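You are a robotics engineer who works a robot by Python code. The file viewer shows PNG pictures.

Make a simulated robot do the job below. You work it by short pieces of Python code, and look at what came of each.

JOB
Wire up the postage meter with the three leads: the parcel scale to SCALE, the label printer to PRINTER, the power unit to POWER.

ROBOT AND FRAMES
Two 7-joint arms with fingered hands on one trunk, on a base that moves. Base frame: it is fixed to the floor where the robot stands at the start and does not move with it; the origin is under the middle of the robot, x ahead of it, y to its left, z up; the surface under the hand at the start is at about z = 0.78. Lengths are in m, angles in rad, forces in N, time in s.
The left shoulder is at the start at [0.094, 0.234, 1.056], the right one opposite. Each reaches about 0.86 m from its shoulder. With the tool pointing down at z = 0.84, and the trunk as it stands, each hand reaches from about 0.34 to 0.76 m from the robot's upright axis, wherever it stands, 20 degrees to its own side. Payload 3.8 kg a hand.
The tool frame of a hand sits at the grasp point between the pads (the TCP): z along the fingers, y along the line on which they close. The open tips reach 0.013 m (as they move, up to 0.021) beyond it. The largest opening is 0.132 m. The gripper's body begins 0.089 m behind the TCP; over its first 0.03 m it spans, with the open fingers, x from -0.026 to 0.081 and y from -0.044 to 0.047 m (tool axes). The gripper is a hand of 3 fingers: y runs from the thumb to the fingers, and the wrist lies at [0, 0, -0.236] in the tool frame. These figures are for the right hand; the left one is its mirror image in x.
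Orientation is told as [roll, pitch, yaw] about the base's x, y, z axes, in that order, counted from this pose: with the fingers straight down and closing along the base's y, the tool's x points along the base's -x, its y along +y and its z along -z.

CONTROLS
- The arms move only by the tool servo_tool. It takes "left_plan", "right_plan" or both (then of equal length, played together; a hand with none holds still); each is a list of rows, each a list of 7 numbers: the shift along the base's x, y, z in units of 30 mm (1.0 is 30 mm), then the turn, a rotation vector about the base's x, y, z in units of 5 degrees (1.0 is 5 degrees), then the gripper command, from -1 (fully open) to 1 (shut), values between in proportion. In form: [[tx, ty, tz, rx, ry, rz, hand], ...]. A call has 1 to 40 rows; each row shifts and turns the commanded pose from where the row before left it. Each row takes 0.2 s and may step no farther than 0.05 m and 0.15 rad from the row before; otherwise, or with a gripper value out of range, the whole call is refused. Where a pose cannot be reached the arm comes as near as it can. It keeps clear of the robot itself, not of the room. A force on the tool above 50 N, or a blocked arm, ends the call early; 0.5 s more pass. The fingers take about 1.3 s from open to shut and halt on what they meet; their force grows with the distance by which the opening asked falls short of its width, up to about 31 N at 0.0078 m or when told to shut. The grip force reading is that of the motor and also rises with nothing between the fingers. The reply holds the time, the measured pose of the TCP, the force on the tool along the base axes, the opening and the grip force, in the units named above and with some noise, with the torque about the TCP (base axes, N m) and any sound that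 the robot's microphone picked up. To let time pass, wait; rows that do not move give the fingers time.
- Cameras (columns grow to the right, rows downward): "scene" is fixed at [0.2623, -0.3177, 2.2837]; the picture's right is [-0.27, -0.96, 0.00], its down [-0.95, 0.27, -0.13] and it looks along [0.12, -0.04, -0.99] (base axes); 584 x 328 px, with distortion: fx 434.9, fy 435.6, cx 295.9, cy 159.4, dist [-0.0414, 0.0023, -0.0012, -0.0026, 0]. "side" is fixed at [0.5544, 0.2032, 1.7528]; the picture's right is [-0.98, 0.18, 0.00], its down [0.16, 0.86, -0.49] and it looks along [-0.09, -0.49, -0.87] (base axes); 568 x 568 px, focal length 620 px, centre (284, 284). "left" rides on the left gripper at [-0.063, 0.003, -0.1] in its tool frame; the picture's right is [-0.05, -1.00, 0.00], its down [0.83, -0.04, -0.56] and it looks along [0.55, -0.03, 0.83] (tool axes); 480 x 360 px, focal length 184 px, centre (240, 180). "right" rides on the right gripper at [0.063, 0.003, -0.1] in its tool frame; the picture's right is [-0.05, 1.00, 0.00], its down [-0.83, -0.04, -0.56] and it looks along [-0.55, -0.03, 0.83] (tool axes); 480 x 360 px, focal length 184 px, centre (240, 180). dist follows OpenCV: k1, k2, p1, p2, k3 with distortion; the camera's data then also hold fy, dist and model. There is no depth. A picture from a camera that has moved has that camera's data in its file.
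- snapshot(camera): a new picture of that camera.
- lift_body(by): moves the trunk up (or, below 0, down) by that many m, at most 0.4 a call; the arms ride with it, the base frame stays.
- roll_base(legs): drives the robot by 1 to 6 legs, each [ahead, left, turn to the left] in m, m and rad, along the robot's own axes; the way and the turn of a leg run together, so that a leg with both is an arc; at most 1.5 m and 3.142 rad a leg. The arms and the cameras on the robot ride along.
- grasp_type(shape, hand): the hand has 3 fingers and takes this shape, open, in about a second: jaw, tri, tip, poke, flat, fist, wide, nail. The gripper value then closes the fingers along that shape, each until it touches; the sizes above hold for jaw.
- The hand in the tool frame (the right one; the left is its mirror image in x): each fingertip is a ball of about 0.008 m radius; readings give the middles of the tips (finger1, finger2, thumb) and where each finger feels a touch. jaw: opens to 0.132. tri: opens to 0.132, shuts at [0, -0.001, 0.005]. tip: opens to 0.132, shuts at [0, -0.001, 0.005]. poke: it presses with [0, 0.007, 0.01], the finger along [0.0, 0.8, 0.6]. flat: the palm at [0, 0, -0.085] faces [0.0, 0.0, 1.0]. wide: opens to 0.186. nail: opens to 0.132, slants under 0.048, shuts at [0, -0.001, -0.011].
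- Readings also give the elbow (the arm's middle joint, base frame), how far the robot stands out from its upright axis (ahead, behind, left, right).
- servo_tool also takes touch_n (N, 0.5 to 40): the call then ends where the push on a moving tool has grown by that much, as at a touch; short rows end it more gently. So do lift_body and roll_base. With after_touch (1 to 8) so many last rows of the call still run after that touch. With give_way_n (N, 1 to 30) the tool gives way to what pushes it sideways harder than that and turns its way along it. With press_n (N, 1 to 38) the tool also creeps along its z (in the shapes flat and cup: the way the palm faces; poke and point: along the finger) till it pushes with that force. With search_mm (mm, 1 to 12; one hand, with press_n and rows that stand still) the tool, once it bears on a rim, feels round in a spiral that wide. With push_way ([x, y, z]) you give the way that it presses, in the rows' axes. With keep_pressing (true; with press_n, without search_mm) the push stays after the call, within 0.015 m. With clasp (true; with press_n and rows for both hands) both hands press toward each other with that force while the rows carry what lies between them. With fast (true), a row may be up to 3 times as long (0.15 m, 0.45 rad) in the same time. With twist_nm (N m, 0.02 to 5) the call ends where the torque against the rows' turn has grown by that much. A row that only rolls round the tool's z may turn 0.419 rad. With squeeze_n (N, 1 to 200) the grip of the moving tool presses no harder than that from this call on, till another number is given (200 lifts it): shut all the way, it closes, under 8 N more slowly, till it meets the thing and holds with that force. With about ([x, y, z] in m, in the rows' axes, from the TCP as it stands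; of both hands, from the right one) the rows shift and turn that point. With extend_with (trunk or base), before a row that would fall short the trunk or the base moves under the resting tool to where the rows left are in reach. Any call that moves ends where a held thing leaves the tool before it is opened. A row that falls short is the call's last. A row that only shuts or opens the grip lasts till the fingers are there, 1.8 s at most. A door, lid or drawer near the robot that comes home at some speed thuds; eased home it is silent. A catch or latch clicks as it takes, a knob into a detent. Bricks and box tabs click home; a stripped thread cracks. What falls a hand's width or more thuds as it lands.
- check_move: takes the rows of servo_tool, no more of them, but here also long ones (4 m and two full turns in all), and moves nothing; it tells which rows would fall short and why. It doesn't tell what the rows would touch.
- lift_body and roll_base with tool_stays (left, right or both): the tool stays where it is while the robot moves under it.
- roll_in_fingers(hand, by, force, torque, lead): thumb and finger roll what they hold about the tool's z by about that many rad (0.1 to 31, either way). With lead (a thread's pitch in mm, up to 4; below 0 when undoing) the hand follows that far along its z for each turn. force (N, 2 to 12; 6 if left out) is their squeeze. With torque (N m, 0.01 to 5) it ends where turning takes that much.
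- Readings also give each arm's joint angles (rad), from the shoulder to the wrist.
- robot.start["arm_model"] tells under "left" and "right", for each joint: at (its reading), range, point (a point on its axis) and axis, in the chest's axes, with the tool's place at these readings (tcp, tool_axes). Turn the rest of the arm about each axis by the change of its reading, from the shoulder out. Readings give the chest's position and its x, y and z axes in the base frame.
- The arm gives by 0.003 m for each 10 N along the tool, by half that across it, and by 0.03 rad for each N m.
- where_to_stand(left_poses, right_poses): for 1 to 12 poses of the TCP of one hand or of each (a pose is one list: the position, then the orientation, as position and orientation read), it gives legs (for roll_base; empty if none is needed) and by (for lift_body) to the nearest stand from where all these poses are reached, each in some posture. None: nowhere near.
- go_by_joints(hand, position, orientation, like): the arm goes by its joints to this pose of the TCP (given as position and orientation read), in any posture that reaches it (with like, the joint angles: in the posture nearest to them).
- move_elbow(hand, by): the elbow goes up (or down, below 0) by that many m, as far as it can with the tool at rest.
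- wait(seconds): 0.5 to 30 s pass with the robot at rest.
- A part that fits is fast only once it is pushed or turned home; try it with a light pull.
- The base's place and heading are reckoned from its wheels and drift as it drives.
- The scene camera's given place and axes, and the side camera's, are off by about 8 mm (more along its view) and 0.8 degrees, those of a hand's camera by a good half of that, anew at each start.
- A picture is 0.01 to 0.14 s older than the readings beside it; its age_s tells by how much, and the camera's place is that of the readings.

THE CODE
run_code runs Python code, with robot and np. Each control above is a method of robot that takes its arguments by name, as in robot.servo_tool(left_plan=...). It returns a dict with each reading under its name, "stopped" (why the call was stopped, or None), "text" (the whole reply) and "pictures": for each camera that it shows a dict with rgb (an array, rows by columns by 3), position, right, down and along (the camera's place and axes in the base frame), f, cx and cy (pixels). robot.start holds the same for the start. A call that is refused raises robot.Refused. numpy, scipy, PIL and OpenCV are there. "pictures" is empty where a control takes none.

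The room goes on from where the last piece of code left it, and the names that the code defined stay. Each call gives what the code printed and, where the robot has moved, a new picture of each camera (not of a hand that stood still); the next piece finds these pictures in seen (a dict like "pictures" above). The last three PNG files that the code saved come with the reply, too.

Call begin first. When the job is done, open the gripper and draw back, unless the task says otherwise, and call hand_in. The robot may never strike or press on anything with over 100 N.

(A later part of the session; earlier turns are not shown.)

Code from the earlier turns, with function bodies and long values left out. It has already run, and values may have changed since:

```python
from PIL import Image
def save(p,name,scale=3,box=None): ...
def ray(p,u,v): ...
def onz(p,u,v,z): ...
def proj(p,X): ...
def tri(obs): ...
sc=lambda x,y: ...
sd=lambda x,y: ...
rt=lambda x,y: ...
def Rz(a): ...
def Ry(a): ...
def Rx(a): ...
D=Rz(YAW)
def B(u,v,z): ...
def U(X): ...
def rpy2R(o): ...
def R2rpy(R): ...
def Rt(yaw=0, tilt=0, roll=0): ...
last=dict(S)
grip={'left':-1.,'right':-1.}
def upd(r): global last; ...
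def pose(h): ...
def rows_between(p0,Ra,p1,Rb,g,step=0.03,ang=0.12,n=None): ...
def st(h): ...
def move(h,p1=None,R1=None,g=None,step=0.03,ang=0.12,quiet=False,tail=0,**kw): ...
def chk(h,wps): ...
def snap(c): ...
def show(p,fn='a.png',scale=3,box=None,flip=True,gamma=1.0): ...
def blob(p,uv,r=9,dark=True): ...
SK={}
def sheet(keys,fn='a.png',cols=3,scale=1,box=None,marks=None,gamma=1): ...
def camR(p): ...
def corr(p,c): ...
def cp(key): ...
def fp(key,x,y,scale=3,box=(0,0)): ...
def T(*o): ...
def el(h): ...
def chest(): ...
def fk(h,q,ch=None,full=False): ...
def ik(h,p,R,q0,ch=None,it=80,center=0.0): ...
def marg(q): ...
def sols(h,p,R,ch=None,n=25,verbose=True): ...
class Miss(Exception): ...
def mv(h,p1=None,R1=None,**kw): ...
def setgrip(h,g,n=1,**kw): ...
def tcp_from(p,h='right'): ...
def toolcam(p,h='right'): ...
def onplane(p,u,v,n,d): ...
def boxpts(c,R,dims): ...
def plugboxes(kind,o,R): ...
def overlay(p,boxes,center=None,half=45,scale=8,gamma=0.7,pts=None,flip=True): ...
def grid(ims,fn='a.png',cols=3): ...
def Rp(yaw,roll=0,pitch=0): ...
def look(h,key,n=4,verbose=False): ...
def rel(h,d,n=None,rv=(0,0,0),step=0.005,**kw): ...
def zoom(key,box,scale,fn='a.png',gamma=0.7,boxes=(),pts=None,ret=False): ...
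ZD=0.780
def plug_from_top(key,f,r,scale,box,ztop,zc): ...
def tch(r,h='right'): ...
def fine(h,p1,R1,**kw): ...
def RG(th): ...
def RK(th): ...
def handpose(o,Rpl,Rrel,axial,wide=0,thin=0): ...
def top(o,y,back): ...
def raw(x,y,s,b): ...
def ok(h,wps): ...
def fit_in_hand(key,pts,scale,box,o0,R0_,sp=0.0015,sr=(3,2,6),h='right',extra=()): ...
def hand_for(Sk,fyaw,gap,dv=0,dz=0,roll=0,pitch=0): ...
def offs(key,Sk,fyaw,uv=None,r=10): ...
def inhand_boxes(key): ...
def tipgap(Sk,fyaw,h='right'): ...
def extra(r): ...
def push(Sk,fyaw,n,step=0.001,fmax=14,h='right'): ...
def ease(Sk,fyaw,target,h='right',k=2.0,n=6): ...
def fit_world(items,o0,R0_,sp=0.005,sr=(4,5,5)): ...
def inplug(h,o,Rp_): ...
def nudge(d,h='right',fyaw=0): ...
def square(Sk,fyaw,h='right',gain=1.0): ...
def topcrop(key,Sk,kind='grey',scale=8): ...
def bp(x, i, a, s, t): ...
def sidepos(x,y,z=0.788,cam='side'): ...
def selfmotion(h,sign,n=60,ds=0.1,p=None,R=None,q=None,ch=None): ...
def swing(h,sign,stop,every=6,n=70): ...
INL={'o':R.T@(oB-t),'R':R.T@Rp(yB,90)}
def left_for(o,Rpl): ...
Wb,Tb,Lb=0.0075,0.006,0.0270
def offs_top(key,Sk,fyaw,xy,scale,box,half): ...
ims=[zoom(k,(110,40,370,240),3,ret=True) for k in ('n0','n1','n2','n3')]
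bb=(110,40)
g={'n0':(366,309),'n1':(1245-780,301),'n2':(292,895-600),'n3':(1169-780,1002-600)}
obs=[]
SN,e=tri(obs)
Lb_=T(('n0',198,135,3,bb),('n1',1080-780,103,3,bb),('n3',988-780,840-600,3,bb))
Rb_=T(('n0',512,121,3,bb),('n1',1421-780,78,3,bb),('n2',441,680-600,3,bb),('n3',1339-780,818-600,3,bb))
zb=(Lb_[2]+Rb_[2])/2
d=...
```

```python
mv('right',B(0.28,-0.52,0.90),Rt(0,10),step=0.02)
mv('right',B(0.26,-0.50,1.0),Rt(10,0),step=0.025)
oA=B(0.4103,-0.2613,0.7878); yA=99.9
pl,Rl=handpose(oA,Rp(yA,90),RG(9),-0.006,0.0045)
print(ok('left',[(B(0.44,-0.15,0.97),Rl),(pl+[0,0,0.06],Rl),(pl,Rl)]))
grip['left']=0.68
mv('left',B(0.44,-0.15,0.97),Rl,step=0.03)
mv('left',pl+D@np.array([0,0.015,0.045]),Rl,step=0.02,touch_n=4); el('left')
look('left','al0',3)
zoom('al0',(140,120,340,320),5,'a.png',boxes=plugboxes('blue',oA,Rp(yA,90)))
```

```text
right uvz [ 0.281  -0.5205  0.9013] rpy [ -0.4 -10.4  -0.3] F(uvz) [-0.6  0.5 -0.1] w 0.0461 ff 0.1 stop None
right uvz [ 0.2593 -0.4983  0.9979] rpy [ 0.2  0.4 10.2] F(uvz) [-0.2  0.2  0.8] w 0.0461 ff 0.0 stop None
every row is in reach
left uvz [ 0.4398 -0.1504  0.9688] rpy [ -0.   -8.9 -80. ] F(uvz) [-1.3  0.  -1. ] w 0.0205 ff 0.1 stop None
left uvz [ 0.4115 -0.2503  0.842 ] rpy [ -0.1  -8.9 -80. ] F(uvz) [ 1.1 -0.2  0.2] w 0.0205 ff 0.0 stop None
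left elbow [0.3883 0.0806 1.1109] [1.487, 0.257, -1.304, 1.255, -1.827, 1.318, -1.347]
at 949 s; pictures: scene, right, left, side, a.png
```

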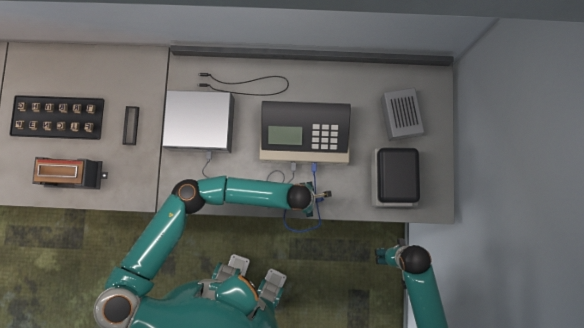

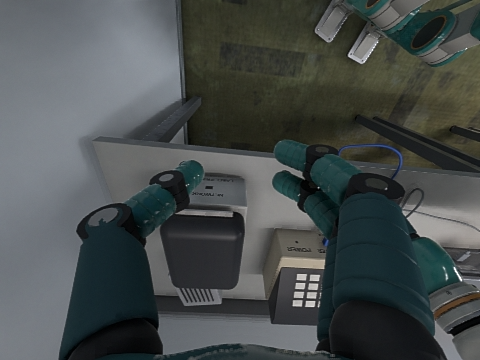

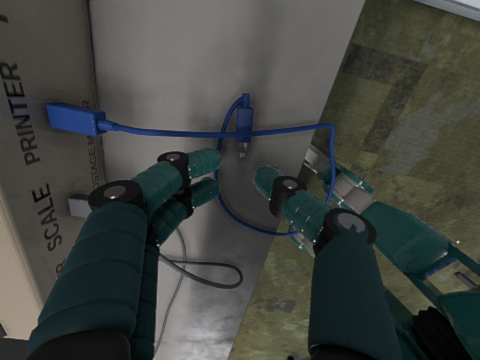

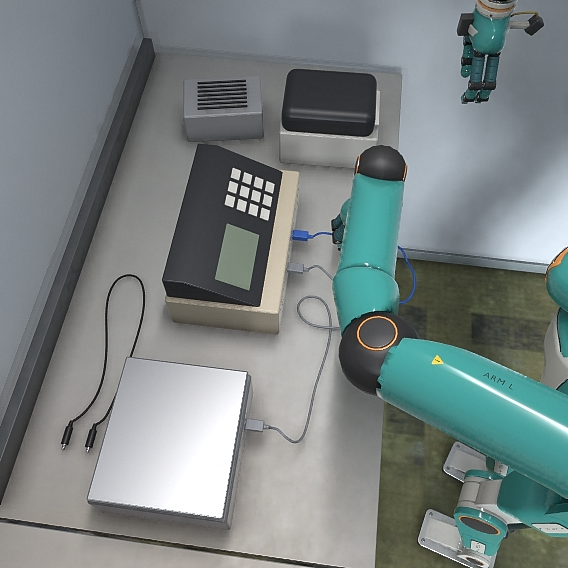

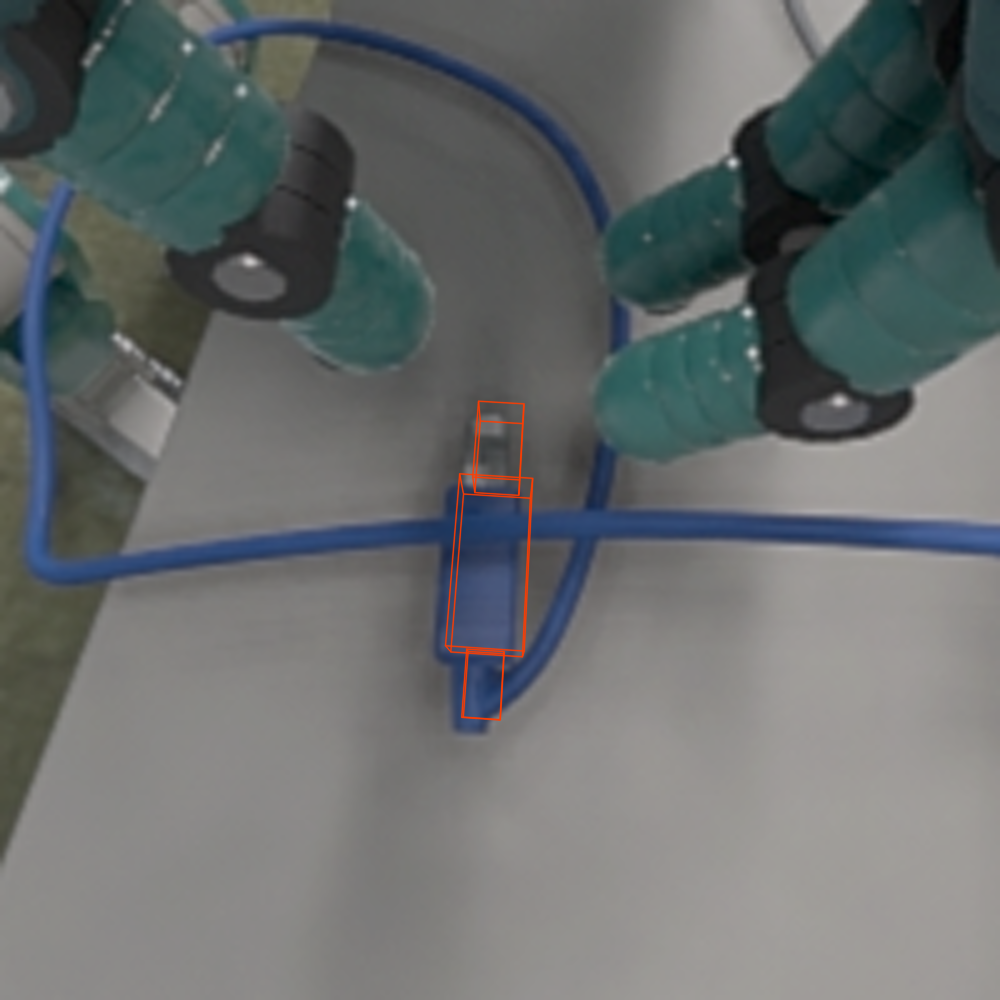

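```python
oA,yA=plug_from_top('al0',(485,488),(474,660),5,(140,120),ZD+0.0155,ZD+0.0078)
pl,Rl=handpose(oA,Rp(yA,90),RG(9),-0.006,0.0045)
ax=Rp(yA)[:,0]
grip['left']=0.70
mv('left',pl+ax*0.028+[0,0,0.04],Rl,step=0.008)
r=move('left',pl+ax*0.028+[0,0,0.005],Rl,step=0.005,touch_n=2.5); tch(r,'left')
look('left','al1',2)
zoom('al1',(140,140,340,340),5,'a.png',boxes=plugboxes('blue',oA,Rp(yA,90)))
print(inplug('left',oA,Rp(yA,90)))
```

```text
front [ 0.409  -0.2637  0.7955] rear [ 0.4137 -0.2901  0.7955] len 0.0269 yaw 100.3
left uvz [ 0.4056 -0.2403  0.8369] rpy [  0.  -9. -80.] F(uvz) [-0.2  0.2  0.6] w 0.0193 ff 0.1 stop None
left uvz [ 0.4061 -0.2438  0.8009] rpy [  0.1  -9.1 -79.5] F(uvz) [ 0.4 -1.1  0.3] w 0.0193 ff 0.0 stop None
  OFF by 0.0032 0.004
tips [[-0.0122, 0.0182, 0.0048], [0.0123, 0.0179, 0.0057], [-0.0004, -0.0194, 0.0032]] touch None w 0.0193 ff 0.0
[array([ 8.8, 10.3, 20. ]), array([32.9,  5.6, 19.6]), array([ 20.6,  10. , -17.7])]
at 953 s; pictures: scene, left, side, a.png
```

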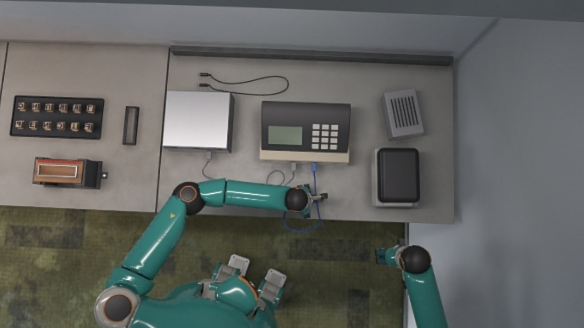

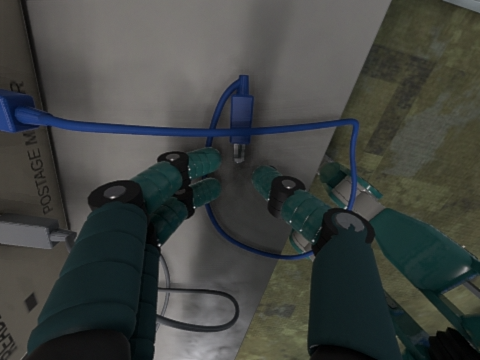

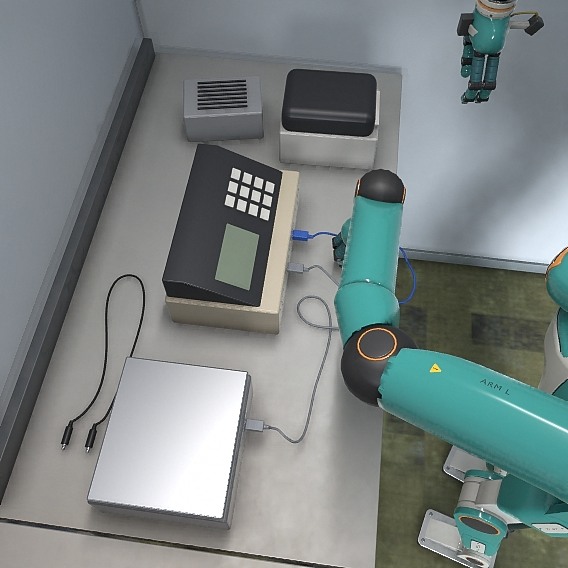

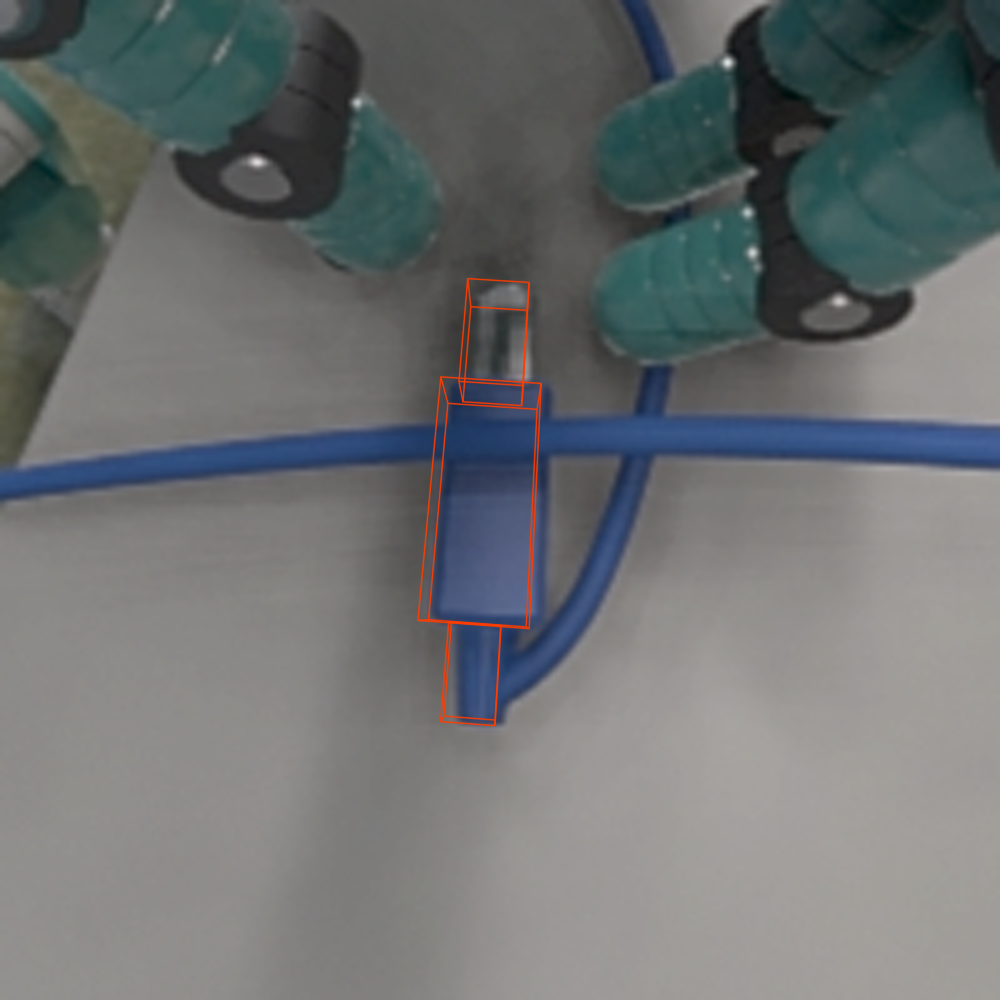

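```python
oA,yA=plug_from_top('al1',(500,384),(486,618),5,(140,140),ZD+0.0155,ZD+0.0078)
pl,Rl=handpose(oA,Rp(yA,90),RG(9),-0.006,0.0045)
r=move('left',pl+[0,0,0.004],Rl,step=0.004,touch_n=2.5); tch(r,'left')
r=move('left',pl,Rl,step=0.002,touch_n=2.0); tch(r,'left')
look('left','al2',2)
zoom('al2',(140,140,340,340),5,'a.png',boxes=plugboxes('blue',oA,Rp(yA,90)))
print(inplug('left',oA,Rp(yA,90)))
```

```text
front [ 0.4101 -0.2639  0.7955] rear [ 0.415  -0.2895  0.7955] len 0.0261 yaw 100.7
left uvz [ 0.411  -0.2682  0.801 ] rpy [ -0.1  -8.9 -79.5] F(uvz) [-0.5  0.4  0. ] w 0.0193 ff 0.0 stop None
tips [[-0.0122, 0.0182, 0.0048], [0.0123, 0.0179, 0.0057], [-0.0004, -0.0194, 0.0032]] touch None w 0.0193 ff 0.0
left uvz [ 0.4094 -0.2695  0.7994] rpy [ -0.1  -8.9 -79.4] F(uvz) [ 0.5 -0.6  0.2] w 0.0193 ff 0.1 stop None
tips [[-0.0122, 0.0182, 0.0048], [0.0123, 0.0179, 0.0057], [-0.0004, -0.0194, 0.0032]] touch None w 0.0193 ff 0.1
[array([-17.1,   8. ,  16. ]), array([ 7. ,  3.3, 15.6]), array([ -5.4,   7.8, -21.6])]
at 957 s; pictures: scene, left, side, a.png
```

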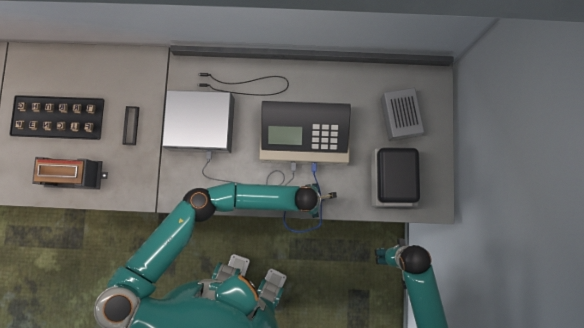

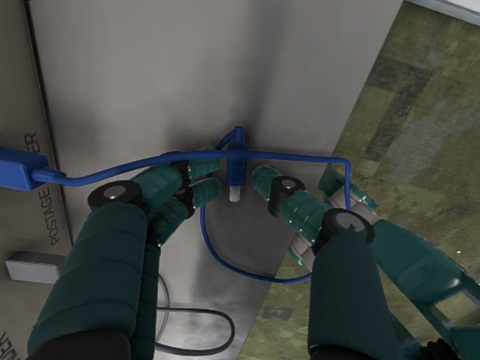

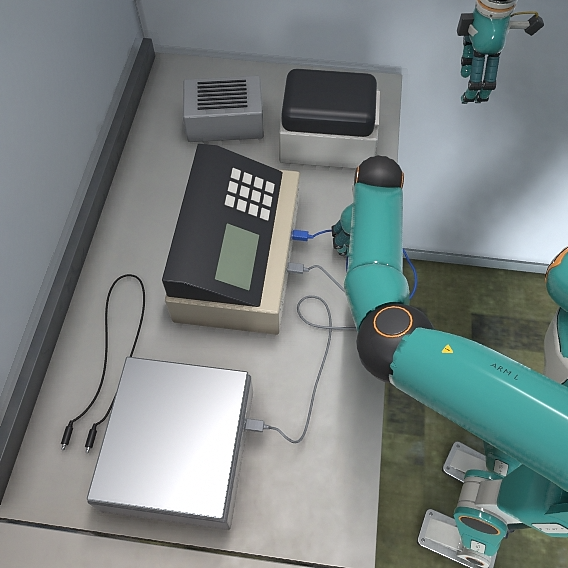

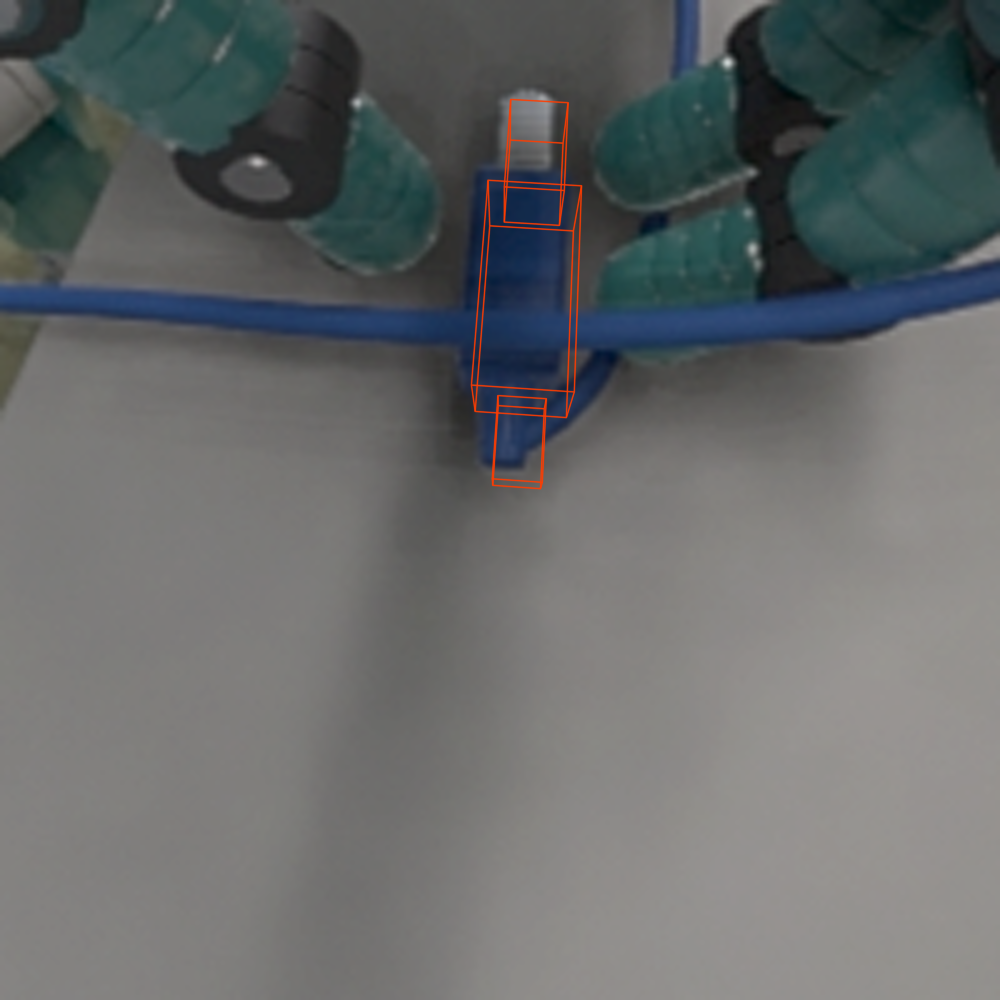

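```python
r=rel('left',[0.001,0,-0.002],step=0.0007,touch_n=1.5); st('left'); tch(r,'left')
r=setgrip('left',1.0,3,squeeze_n=8); st('left'); tch(r,'left')
r=setgrip('left',1.0,3,squeeze_n=12); st('left'); tch(r,'left')
look('left','al3',2)
zoom('al3',(160,120,320,290),6,'a.png',boxes=plugboxes('blue',pose('left')[0]+pose('left')[1]@INL['o'],pose('left')[1]@INL['R']))
```

```text
left uvz [ 0.4093 -0.2705  0.7982] rpy [  0.   -8.9 -79. ] F(uvz) [ 0.9 -0.2  0.6] w 0.0205 ff 0.0 stop stopped in row 4 (left hand): the force on the tool changed by as much as was asked; the commanded pose now lies on the row's line, as far along as the tool got
tips [[-0.0122, 0.0182, 0.0048], [0.0123, 0.0178, 0.0049], [-0.0004, -0.0194, 0.0032]] touch None w 0.0205 ff 0.0
left uvz [ 0.4089 -0.2706  0.7982] rpy [  0.   -9.1 -79. ] F(uvz) [ 1.  -0.1  0.8] w 0.0055 ff 8.2 stop None
tips [[-0.0124, 0.0136, 0.006], [0.0113, 0.0119, 0.0064], [0.0, -0.0122, 0.004]] touch [[-0.0115, 0.0075, 0.0046], [0.0124, 0.0066, 0.0054], [-0.001, -0.0047, 0.0038]] w 0.0055 ff 8.2
left uvz [ 0.4091 -0.2705  0.7983] rpy [  0.   -9.1 -79. ] F(uvz) [0.5 0.8 1.9] w 0.0047 ff 12.0 stop None
tips [[-0.0114, 0.0113, 0.0064], [0.0113, 0.0119, 0.0064], [0.0, -0.0122, 0.004]] touch [[-0.0123, 0.0078, 0.0056], [0.0122, 0.0062, 0.006], [-0.0018, -0.005, 0.0036]] w 0.0047 ff 12.0
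at 961 s; pictures: scene, left, side, a.png
```

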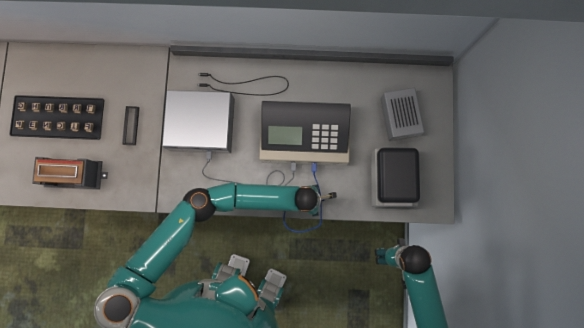

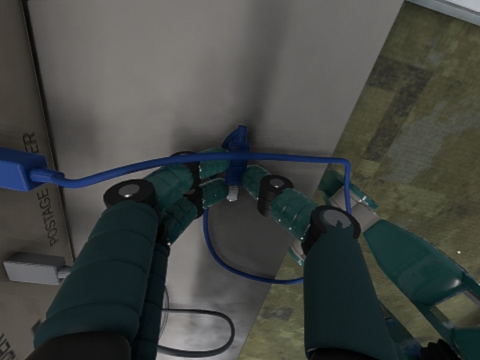

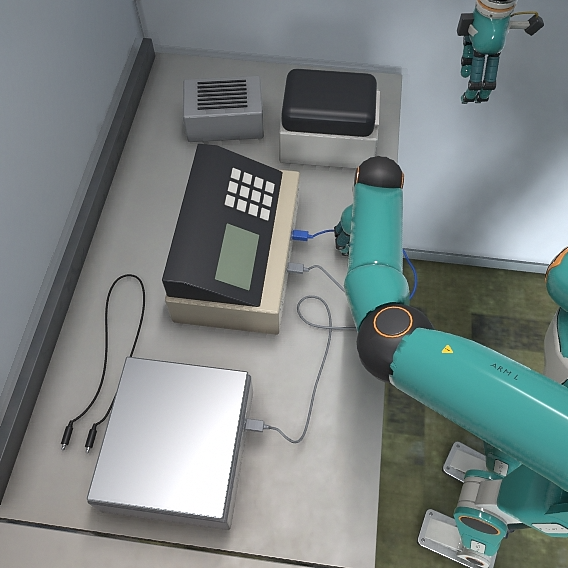

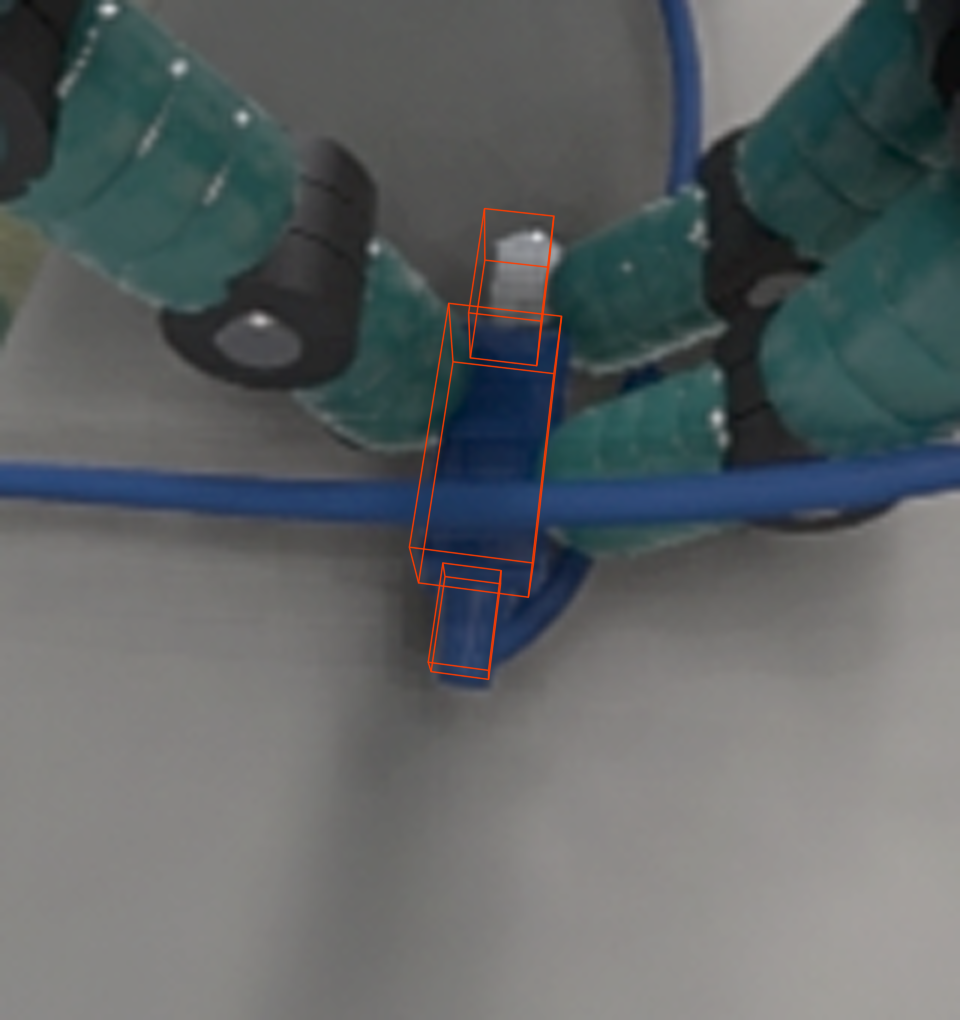

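```python
r=setgrip('left',1.0,2,squeeze_n=7)
t,R=pose('left')
mv('left',t+D@np.array([-0.008,0.05,0.001]),Rz(np.radians(8))@R,step=0.004,ang=0.03); tch(last,'left')
t,R=pose('left')
mv('left',t+D@np.array([-0.002,0.004,0.0]),Rz(np.radians(17))@R,step=0.004,ang=0.04); tch(last,'left')
r=setgrip('left',0.66,3)
rel('left',[0,0,0.025],step=0.005)
look('left','al4',3)
zoom('al4',(140,120,340,320),5,'a.png')
```

```text
left uvz [ 0.4023 -0.2213  0.7999] rpy [  0.1  -8.8 -71.3] F(uvz) [ 0.3  0.2 -0.5] w 0.0047 ff 7.1 stop None
tips [[-0.0114, 0.0113, 0.0064], [0.0113, 0.0119, 0.0064], [0.0009, -0.0119, 0.0045]] touch [[-0.0107, 0.0076, 0.0067], [0.012, 0.0046, 0.0061], [-0.0006, -0.0047, 0.0055]] w 0.0047 ff 7.1
left uvz [ 0.3998 -0.2154  0.7989] rpy [  0.1  -9.  -54.1] F(uvz) [0.4 0.5 0.7] w 0.0047 ff 7.1 stop None
tips [[-0.0114, 0.0113, 0.0064], [0.0113, 0.0119, 0.0064], [0.0009, -0.0119, 0.0045]] touch [[-0.0117, 0.007, 0.0066], [0.0115, 0.0054, 0.0061], [-0.0002, -0.006, 0.005]] w 0.0047 ff 7.1
at 971 s; pictures: scene, left, side, a.png
```

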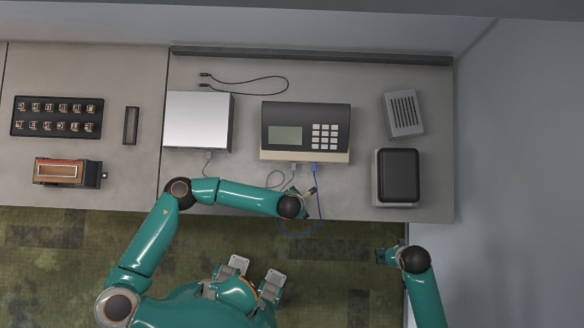

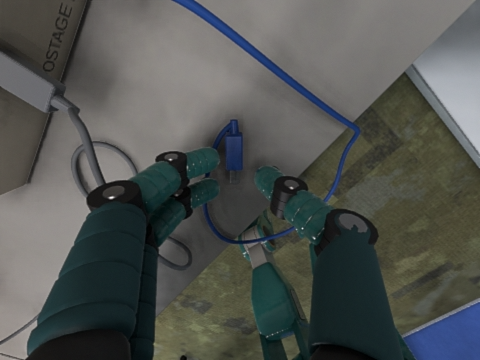

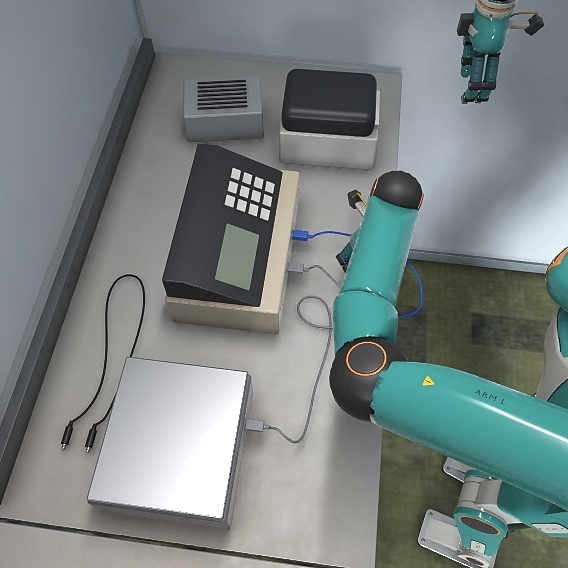

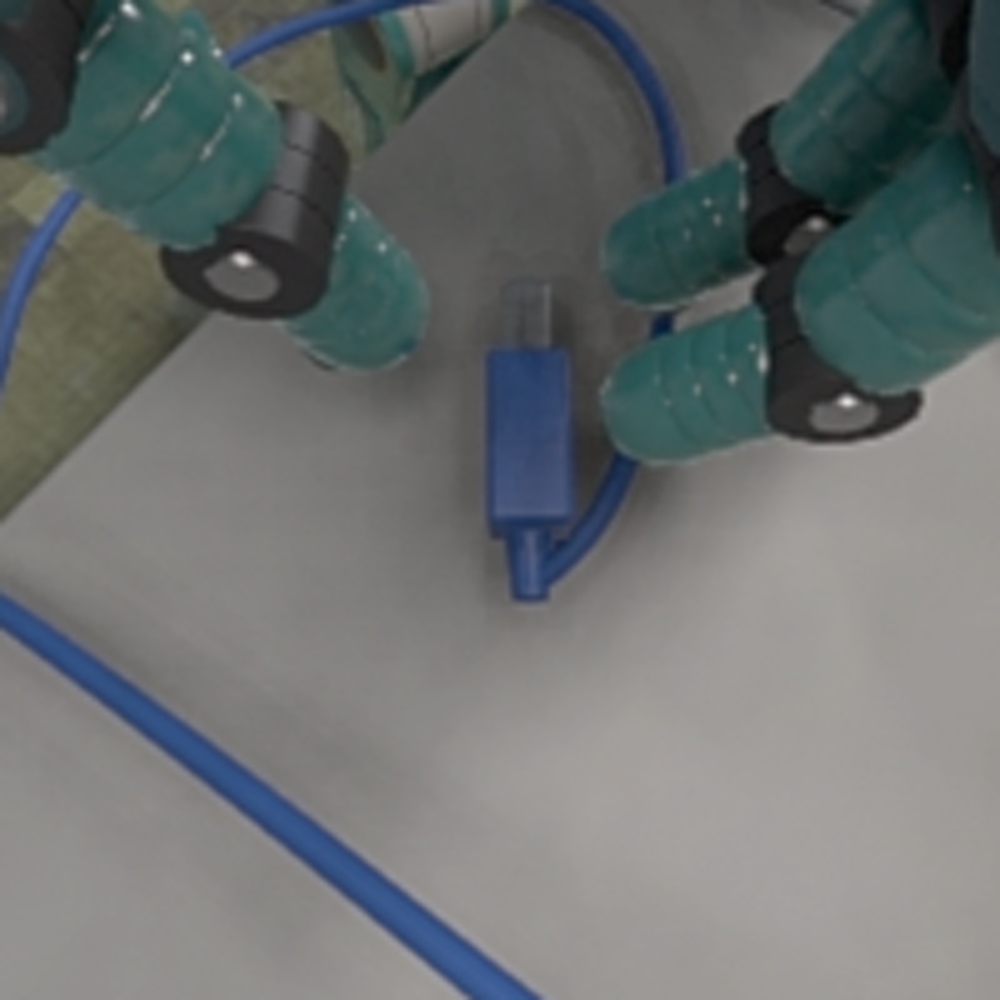

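```python
oA,yA=plug_from_top('al4',(528,350),(532,520),5,(140,120),ZD+0.0155,ZD+0.0078)
pl,Rl=handpose(oA,Rp(yA,90),RG(9),-0.006,0.004)
grip['left']=0.72
mv('left',pl+[0,0,0.014],Rl,step=0.005)
r=move('left',pl,Rl,step=0.002,touch_n=3.5,tail=2); tch(r,'left')
look('left','al5',3)
print(inplug('left',oA,Rp(yA,90)), U(pose('left')[0]), last['left_ft_force'])
zoom('al5',(160,120,320,290),6,'a.png',boxes=plugboxes('blue',oA,Rp(yA,90)))
```

```text
front [ 0.3971 -0.2112  0.7955] rear [ 0.4141 -0.2316  0.7955] len 0.0265 yaw 129.9
left uvz [ 0.4013 -0.2164  0.809 ] rpy [  0.2  -8.8 -50.2] F(uvz) [-0.1  0.2 -0.2] w 0.0185 ff 0.0 stop None
left uvz [ 0.4002 -0.2135  0.7982] rpy [ -0.2  -9.4 -50.2] F(uvz) [ 0.7 -0.2  0. ] w 0.0185 ff 0.1 stop None
tips [[-0.0123, 0.0167, 0.0047], [0.0113, 0.0172, 0.0051], [-0.0003, -0.0181, 0.0043]] touch None w 0.0185 ff 0.1
[array([-16.9,   6.8,  18. ]), array([ 6.3,  2.6, 18.6]), array([ -4.9,   5.4, -16.7])] [ 0.4007 -0.2134  0.7973] [0.0333 0.2    0.5667]
at 976 s; pictures: scene, left, side, a.png
```

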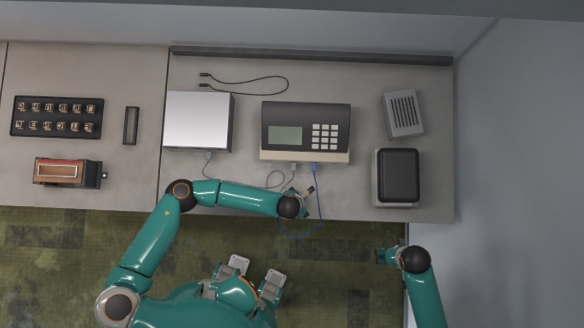

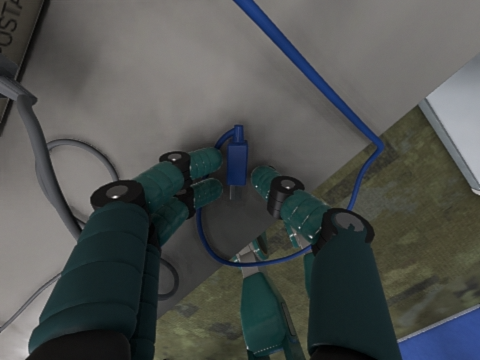

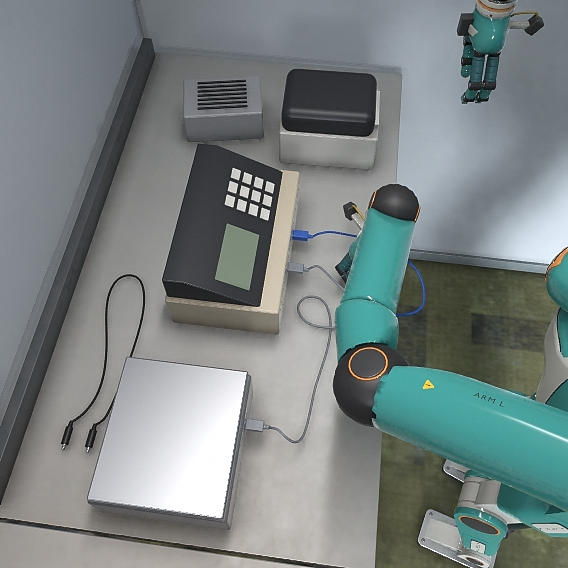

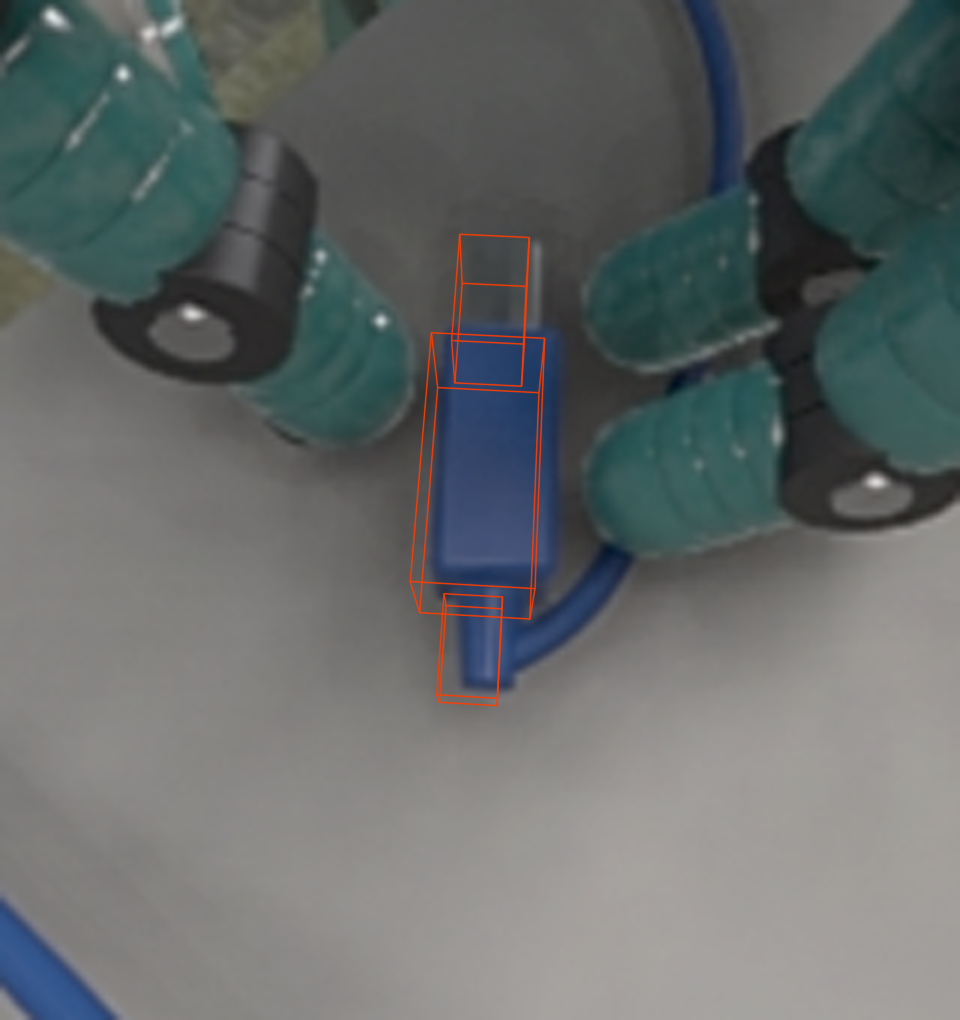

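```python
a_=U(Rp(yA)[:,0]); b_=U(Rp(yA)[:,1])
r=rel('left',-a_*0.0015-b_*0.001+np.array([0,0,-0.002]),step=0.001,touch_n=3); r=upd(robot.wait(seconds=0.5)); st('left'); tch(r,'left')
r=setgrip('left',1.0,3,squeeze_n=8); st('left'); tch(r,'left')
r=setgrip('left',1.0,3,squeeze_n=12); st('left'); tch(r,'left')
look('left','al6',2)
zoom('al6',(160,120,320,290),6,'a.png',boxes=plugboxes('blue',pose('left')[0]+pose('left')[1]@INL['o'],pose('left')[1]@INL['R']))
```

```text
left uvz [ 0.4019 -0.217   0.7971] rpy [ -0.2  -9.3 -50.2] F(uvz) [ 0.  -1.   1.9] w 0.0188 ff 0.0 stop None
tips [[-0.0123, 0.0167, 0.0047], [0.0113, 0.0172, 0.0051], [-0.0003, -0.0181, 0.0043]] touch [None, [0.0159, 0.0156, 0.014], None] w 0.0188 ff 0.0
left uvz [ 0.4021 -0.2168  0.7973] rpy [ -0.1  -9.3 -50.2] F(uvz) [0.6 0.3 2.9] w 0.0068 ff 8.5 stop None
tips [[-0.0115, 0.0123, 0.0056], [0.0118, 0.012, 0.0056], [-0.0006, -0.012, 0.004]] touch [[-0.0107, 0.0062, 0.0059], [0.0129, 0.008, 0.0071], [-0.0001, -0.006, 0.004]] w 0.0068 ff 8.5
left uvz [ 0.4021 -0.2168  0.7971] rpy [ -0.2  -9.1 -50.1] F(uvz) [0.9 0.3 2.1] w 0.0072 ff 12.1 stop None
tips [[-0.0124, 0.0117, 0.0051], [0.0118, 0.012, 0.0056], [-0.0006, -0.012, 0.004]] touch [[-0.0105, 0.0054, 0.0047], [0.0135, 0.007, 0.0075], [-0.0016, -0.0058, 0.0036]] w 0.0072 ff 12.1
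at 981 s; pictures: scene, left, side, a.png
```

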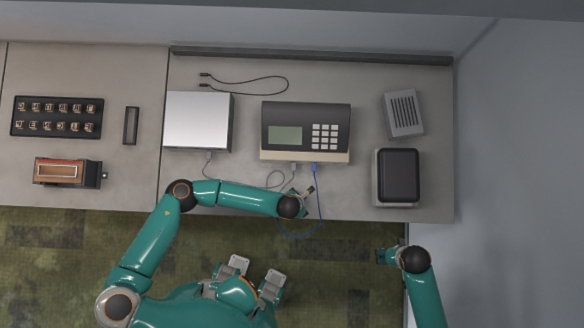

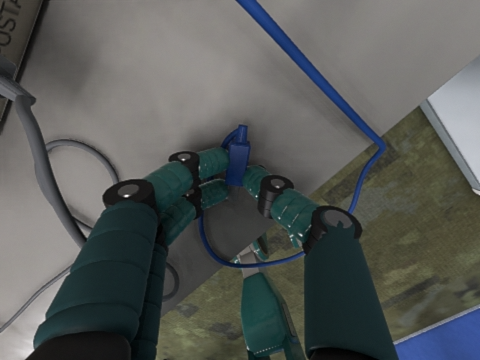

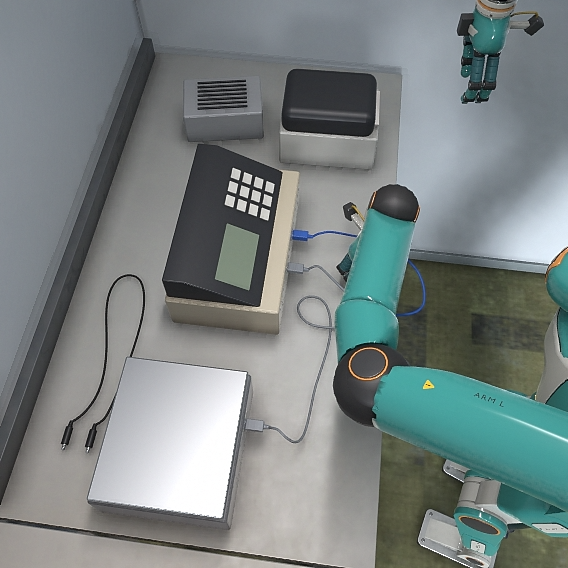

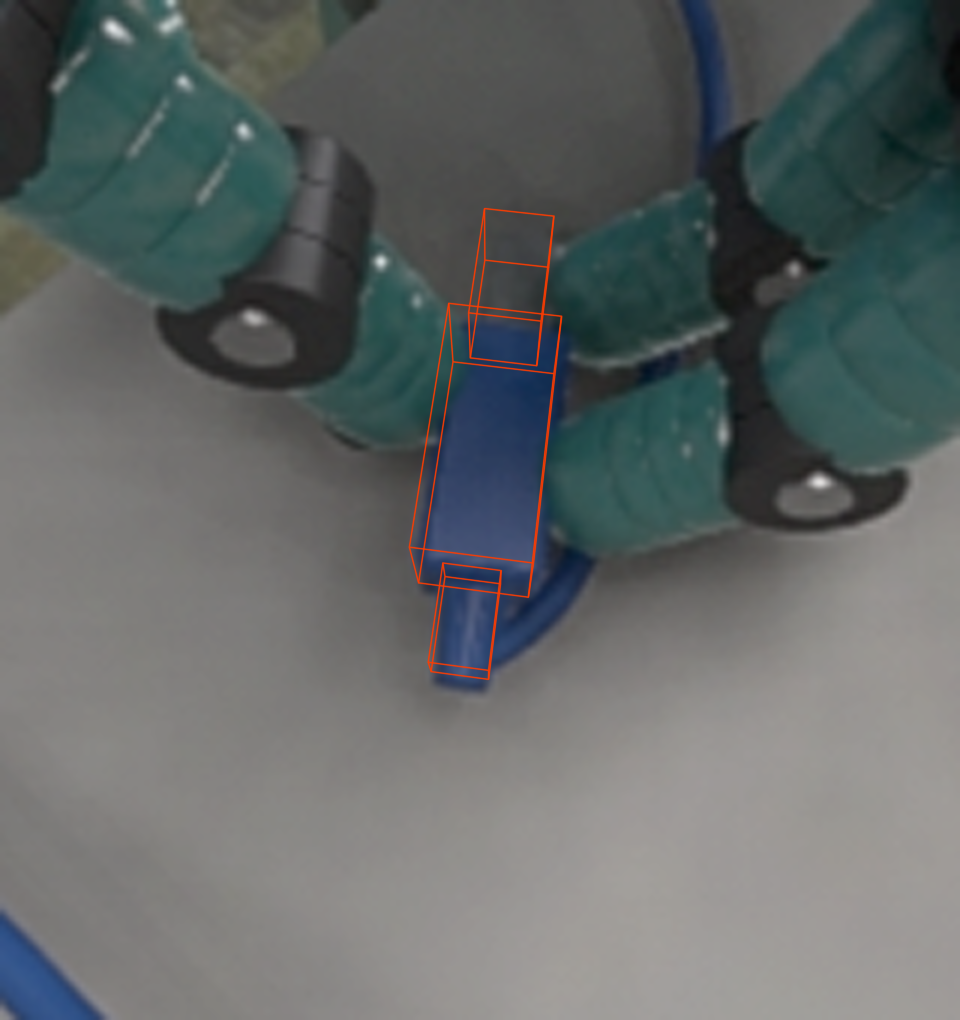

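```python
r=rel('left',[0,0,0.012],step=0.003); tch(r,'left')
r=upd(robot.wait(seconds=1.0)); tch(r,'left')
look('left','al7',3); tch(last,'left')
zoom('al7',(190,140,290,250),9,'a.png',boxes=plugboxes('blue',pose('left')[0]+pose('left')[1]@INL['o'],pose('left')[1]@INL['R']))
```

```text
tips [[-0.012, 0.0116, 0.0056], [0.0118, 0.012, 0.0056], [-0.0006, -0.012, 0.004]] touch [[-0.0107, 0.0071, 0.005], [0.0122, 0.0057, 0.0045], [-0.0008, -0.0053, 0.0039]] w 0.0072 ff 11.7
tips [[-0.012, 0.0116, 0.0056], [0.0118, 0.012, 0.0056], [-0.0006, -0.012, 0.004]] touch [[-0.0108, 0.0067, 0.0048], [0.0118, 0.0057, 0.0045], [-0.0008, -0.0062, 0.0041]] w 0.0072 ff 11.8
tips [[-0.012, 0.0116, 0.0056], [0.0118, 0.012, 0.0056], [-0.0006, -0.012, 0.004]] touch [[-0.011, 0.0071, 0.0052], [0.0121, 0.0059, 0.006], [-0.0006, -0.0058, 0.0042]] w 0.0072 ff 11.9
at 984 s; pictures: scene, left, side, a.png
```

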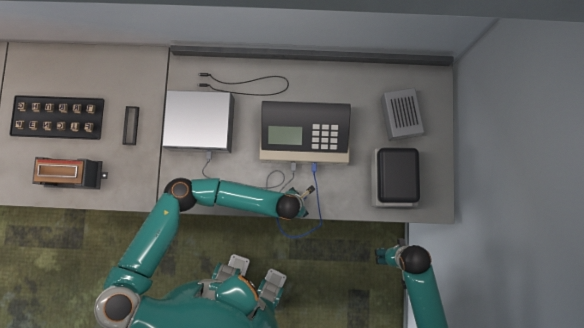

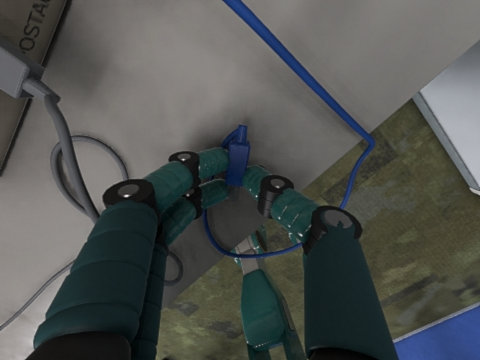

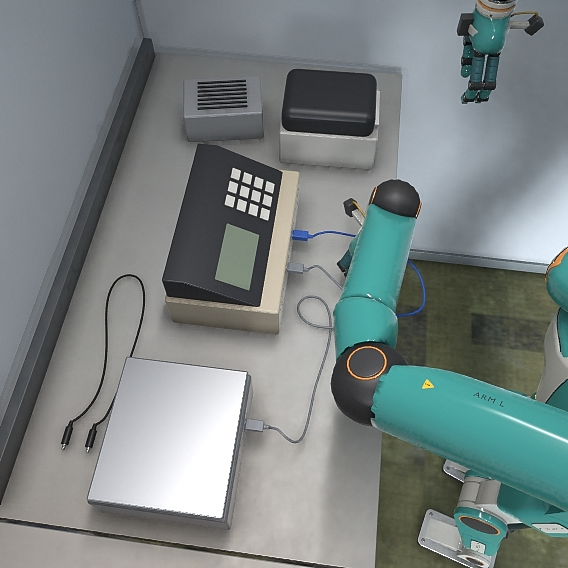

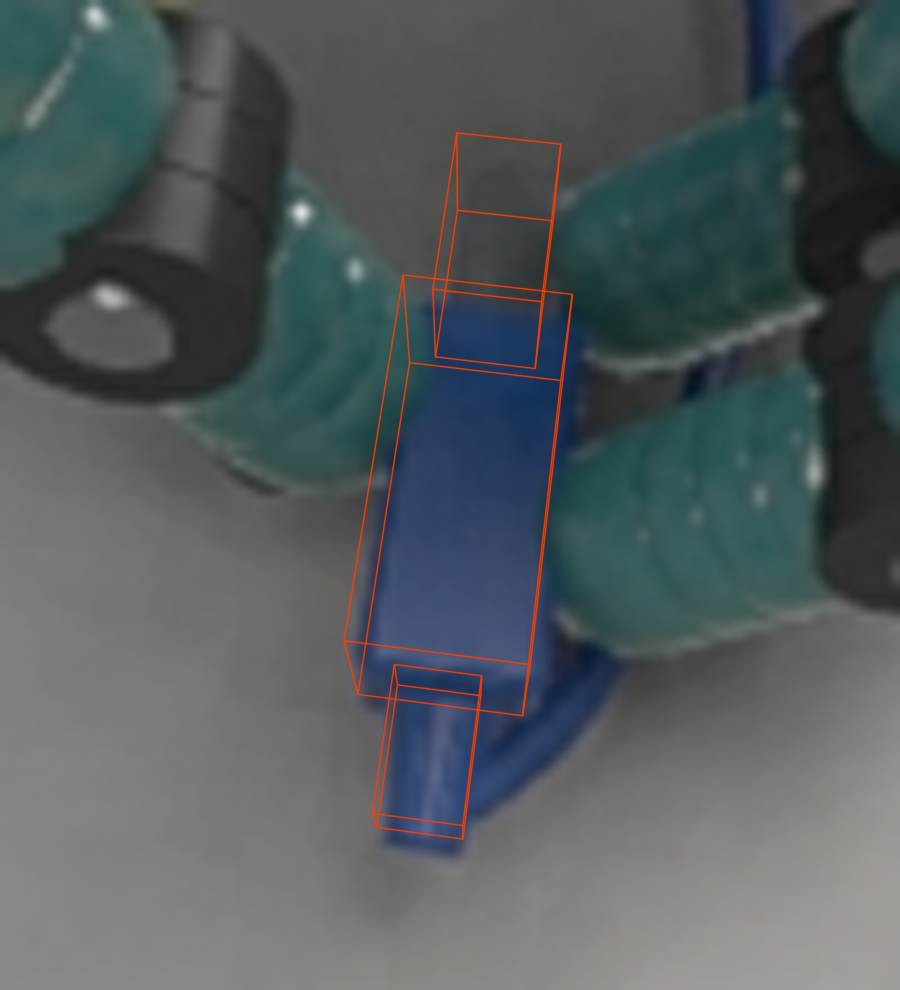

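```python
pts=[((0,Wb,-Tb),(425,303)),((0,Wb,Tb),(582,320)),((-Lb,Wb,-Tb),(365,655)),((-Lb,Wb,Tb),(548,668)),((-Lb-0.010,0,0),(424,848))]
o,R=fit_in_hand('al7',pts,9,(190,140),INL['o'],INL['R'],sr=(5,3,3),h='left'); INL={'o':o,'R':R}
mv('left',*left_for(B(0.40,-0.18,0.88),Rp(125,90)),step=0.01)
mv('left',*left_for(B(0.42,-0.10,0.98),Rp(115,90)),step=0.012); tch(last,'left')
for oo,yy in ((B(0.46,-0.10,1.0),112),(B(0.47,-0.14,1.0),108),(B(0.45,-0.05,1.0),118)):
    RR=Rp(yy,108,10); pk,Rk=handpose(oo,RR,RK(10),-0.020,0,-0.0008)
    via=pk-Rk[:,2]*0.15+[0,0,0.0]
    print(U(oo),ok('left',[left_for(oo,RR)]),'|',U(via),ok('right',[(B(0.30,-0.42,1.02),Rt(50,0)),(via,Rt(yy-32,5,-20)),(pk-Rk[:,2]*0.06,Rk),(pk,Rk)]))
```

```text
do [-0.0015  0.0009  0.0018] dr [ 2.  -0.1 -5.3] res [ 0.5  0.4 -0.3 -0.2  0.3  0.5  0.2 -0.9 -0.6  0.3]
left uvz [ 0.4008 -0.1852  0.8896] rpy [  2.4  -3.8 -51. ] F(uvz) [0.2 0.6 0.1] w 0.0071 ff 12.2 stop None
left uvz [ 0.4237 -0.1063  0.9912] rpy [  2.3  -4.3 -60.9] F(uvz) [-0.6  0.2 -1.5] w 0.0071 ff 12.5 stop None
  OFF by 0.0031 0.008
tips [[-0.012, 0.0116, 0.0056], [0.0118, 0.012, 0.0056], [-0.0006, -0.012, 0.004]] touch [[-0.0111, 0.0071, 0.0053], [0.0119, 0.0059, 0.0047], [-0.0014, -0.005, 0.0044]] w 0.0071 ff 12.5
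[ 0.46 -0.1   1.  ] every row is in reach | [ 0.3389 -0.1899  1.0548] every row is in reach
[ 0.47 -0.14  1.  ] every row is in reach | [ 0.3429 -0.2212  1.0548] every row is in reach
[ 0.45 -0.05  1.  ] every row is in reach | [ 0.339  -0.152   1.0548] every row is in reach
at 989 s; pictures: scene, left, side
```

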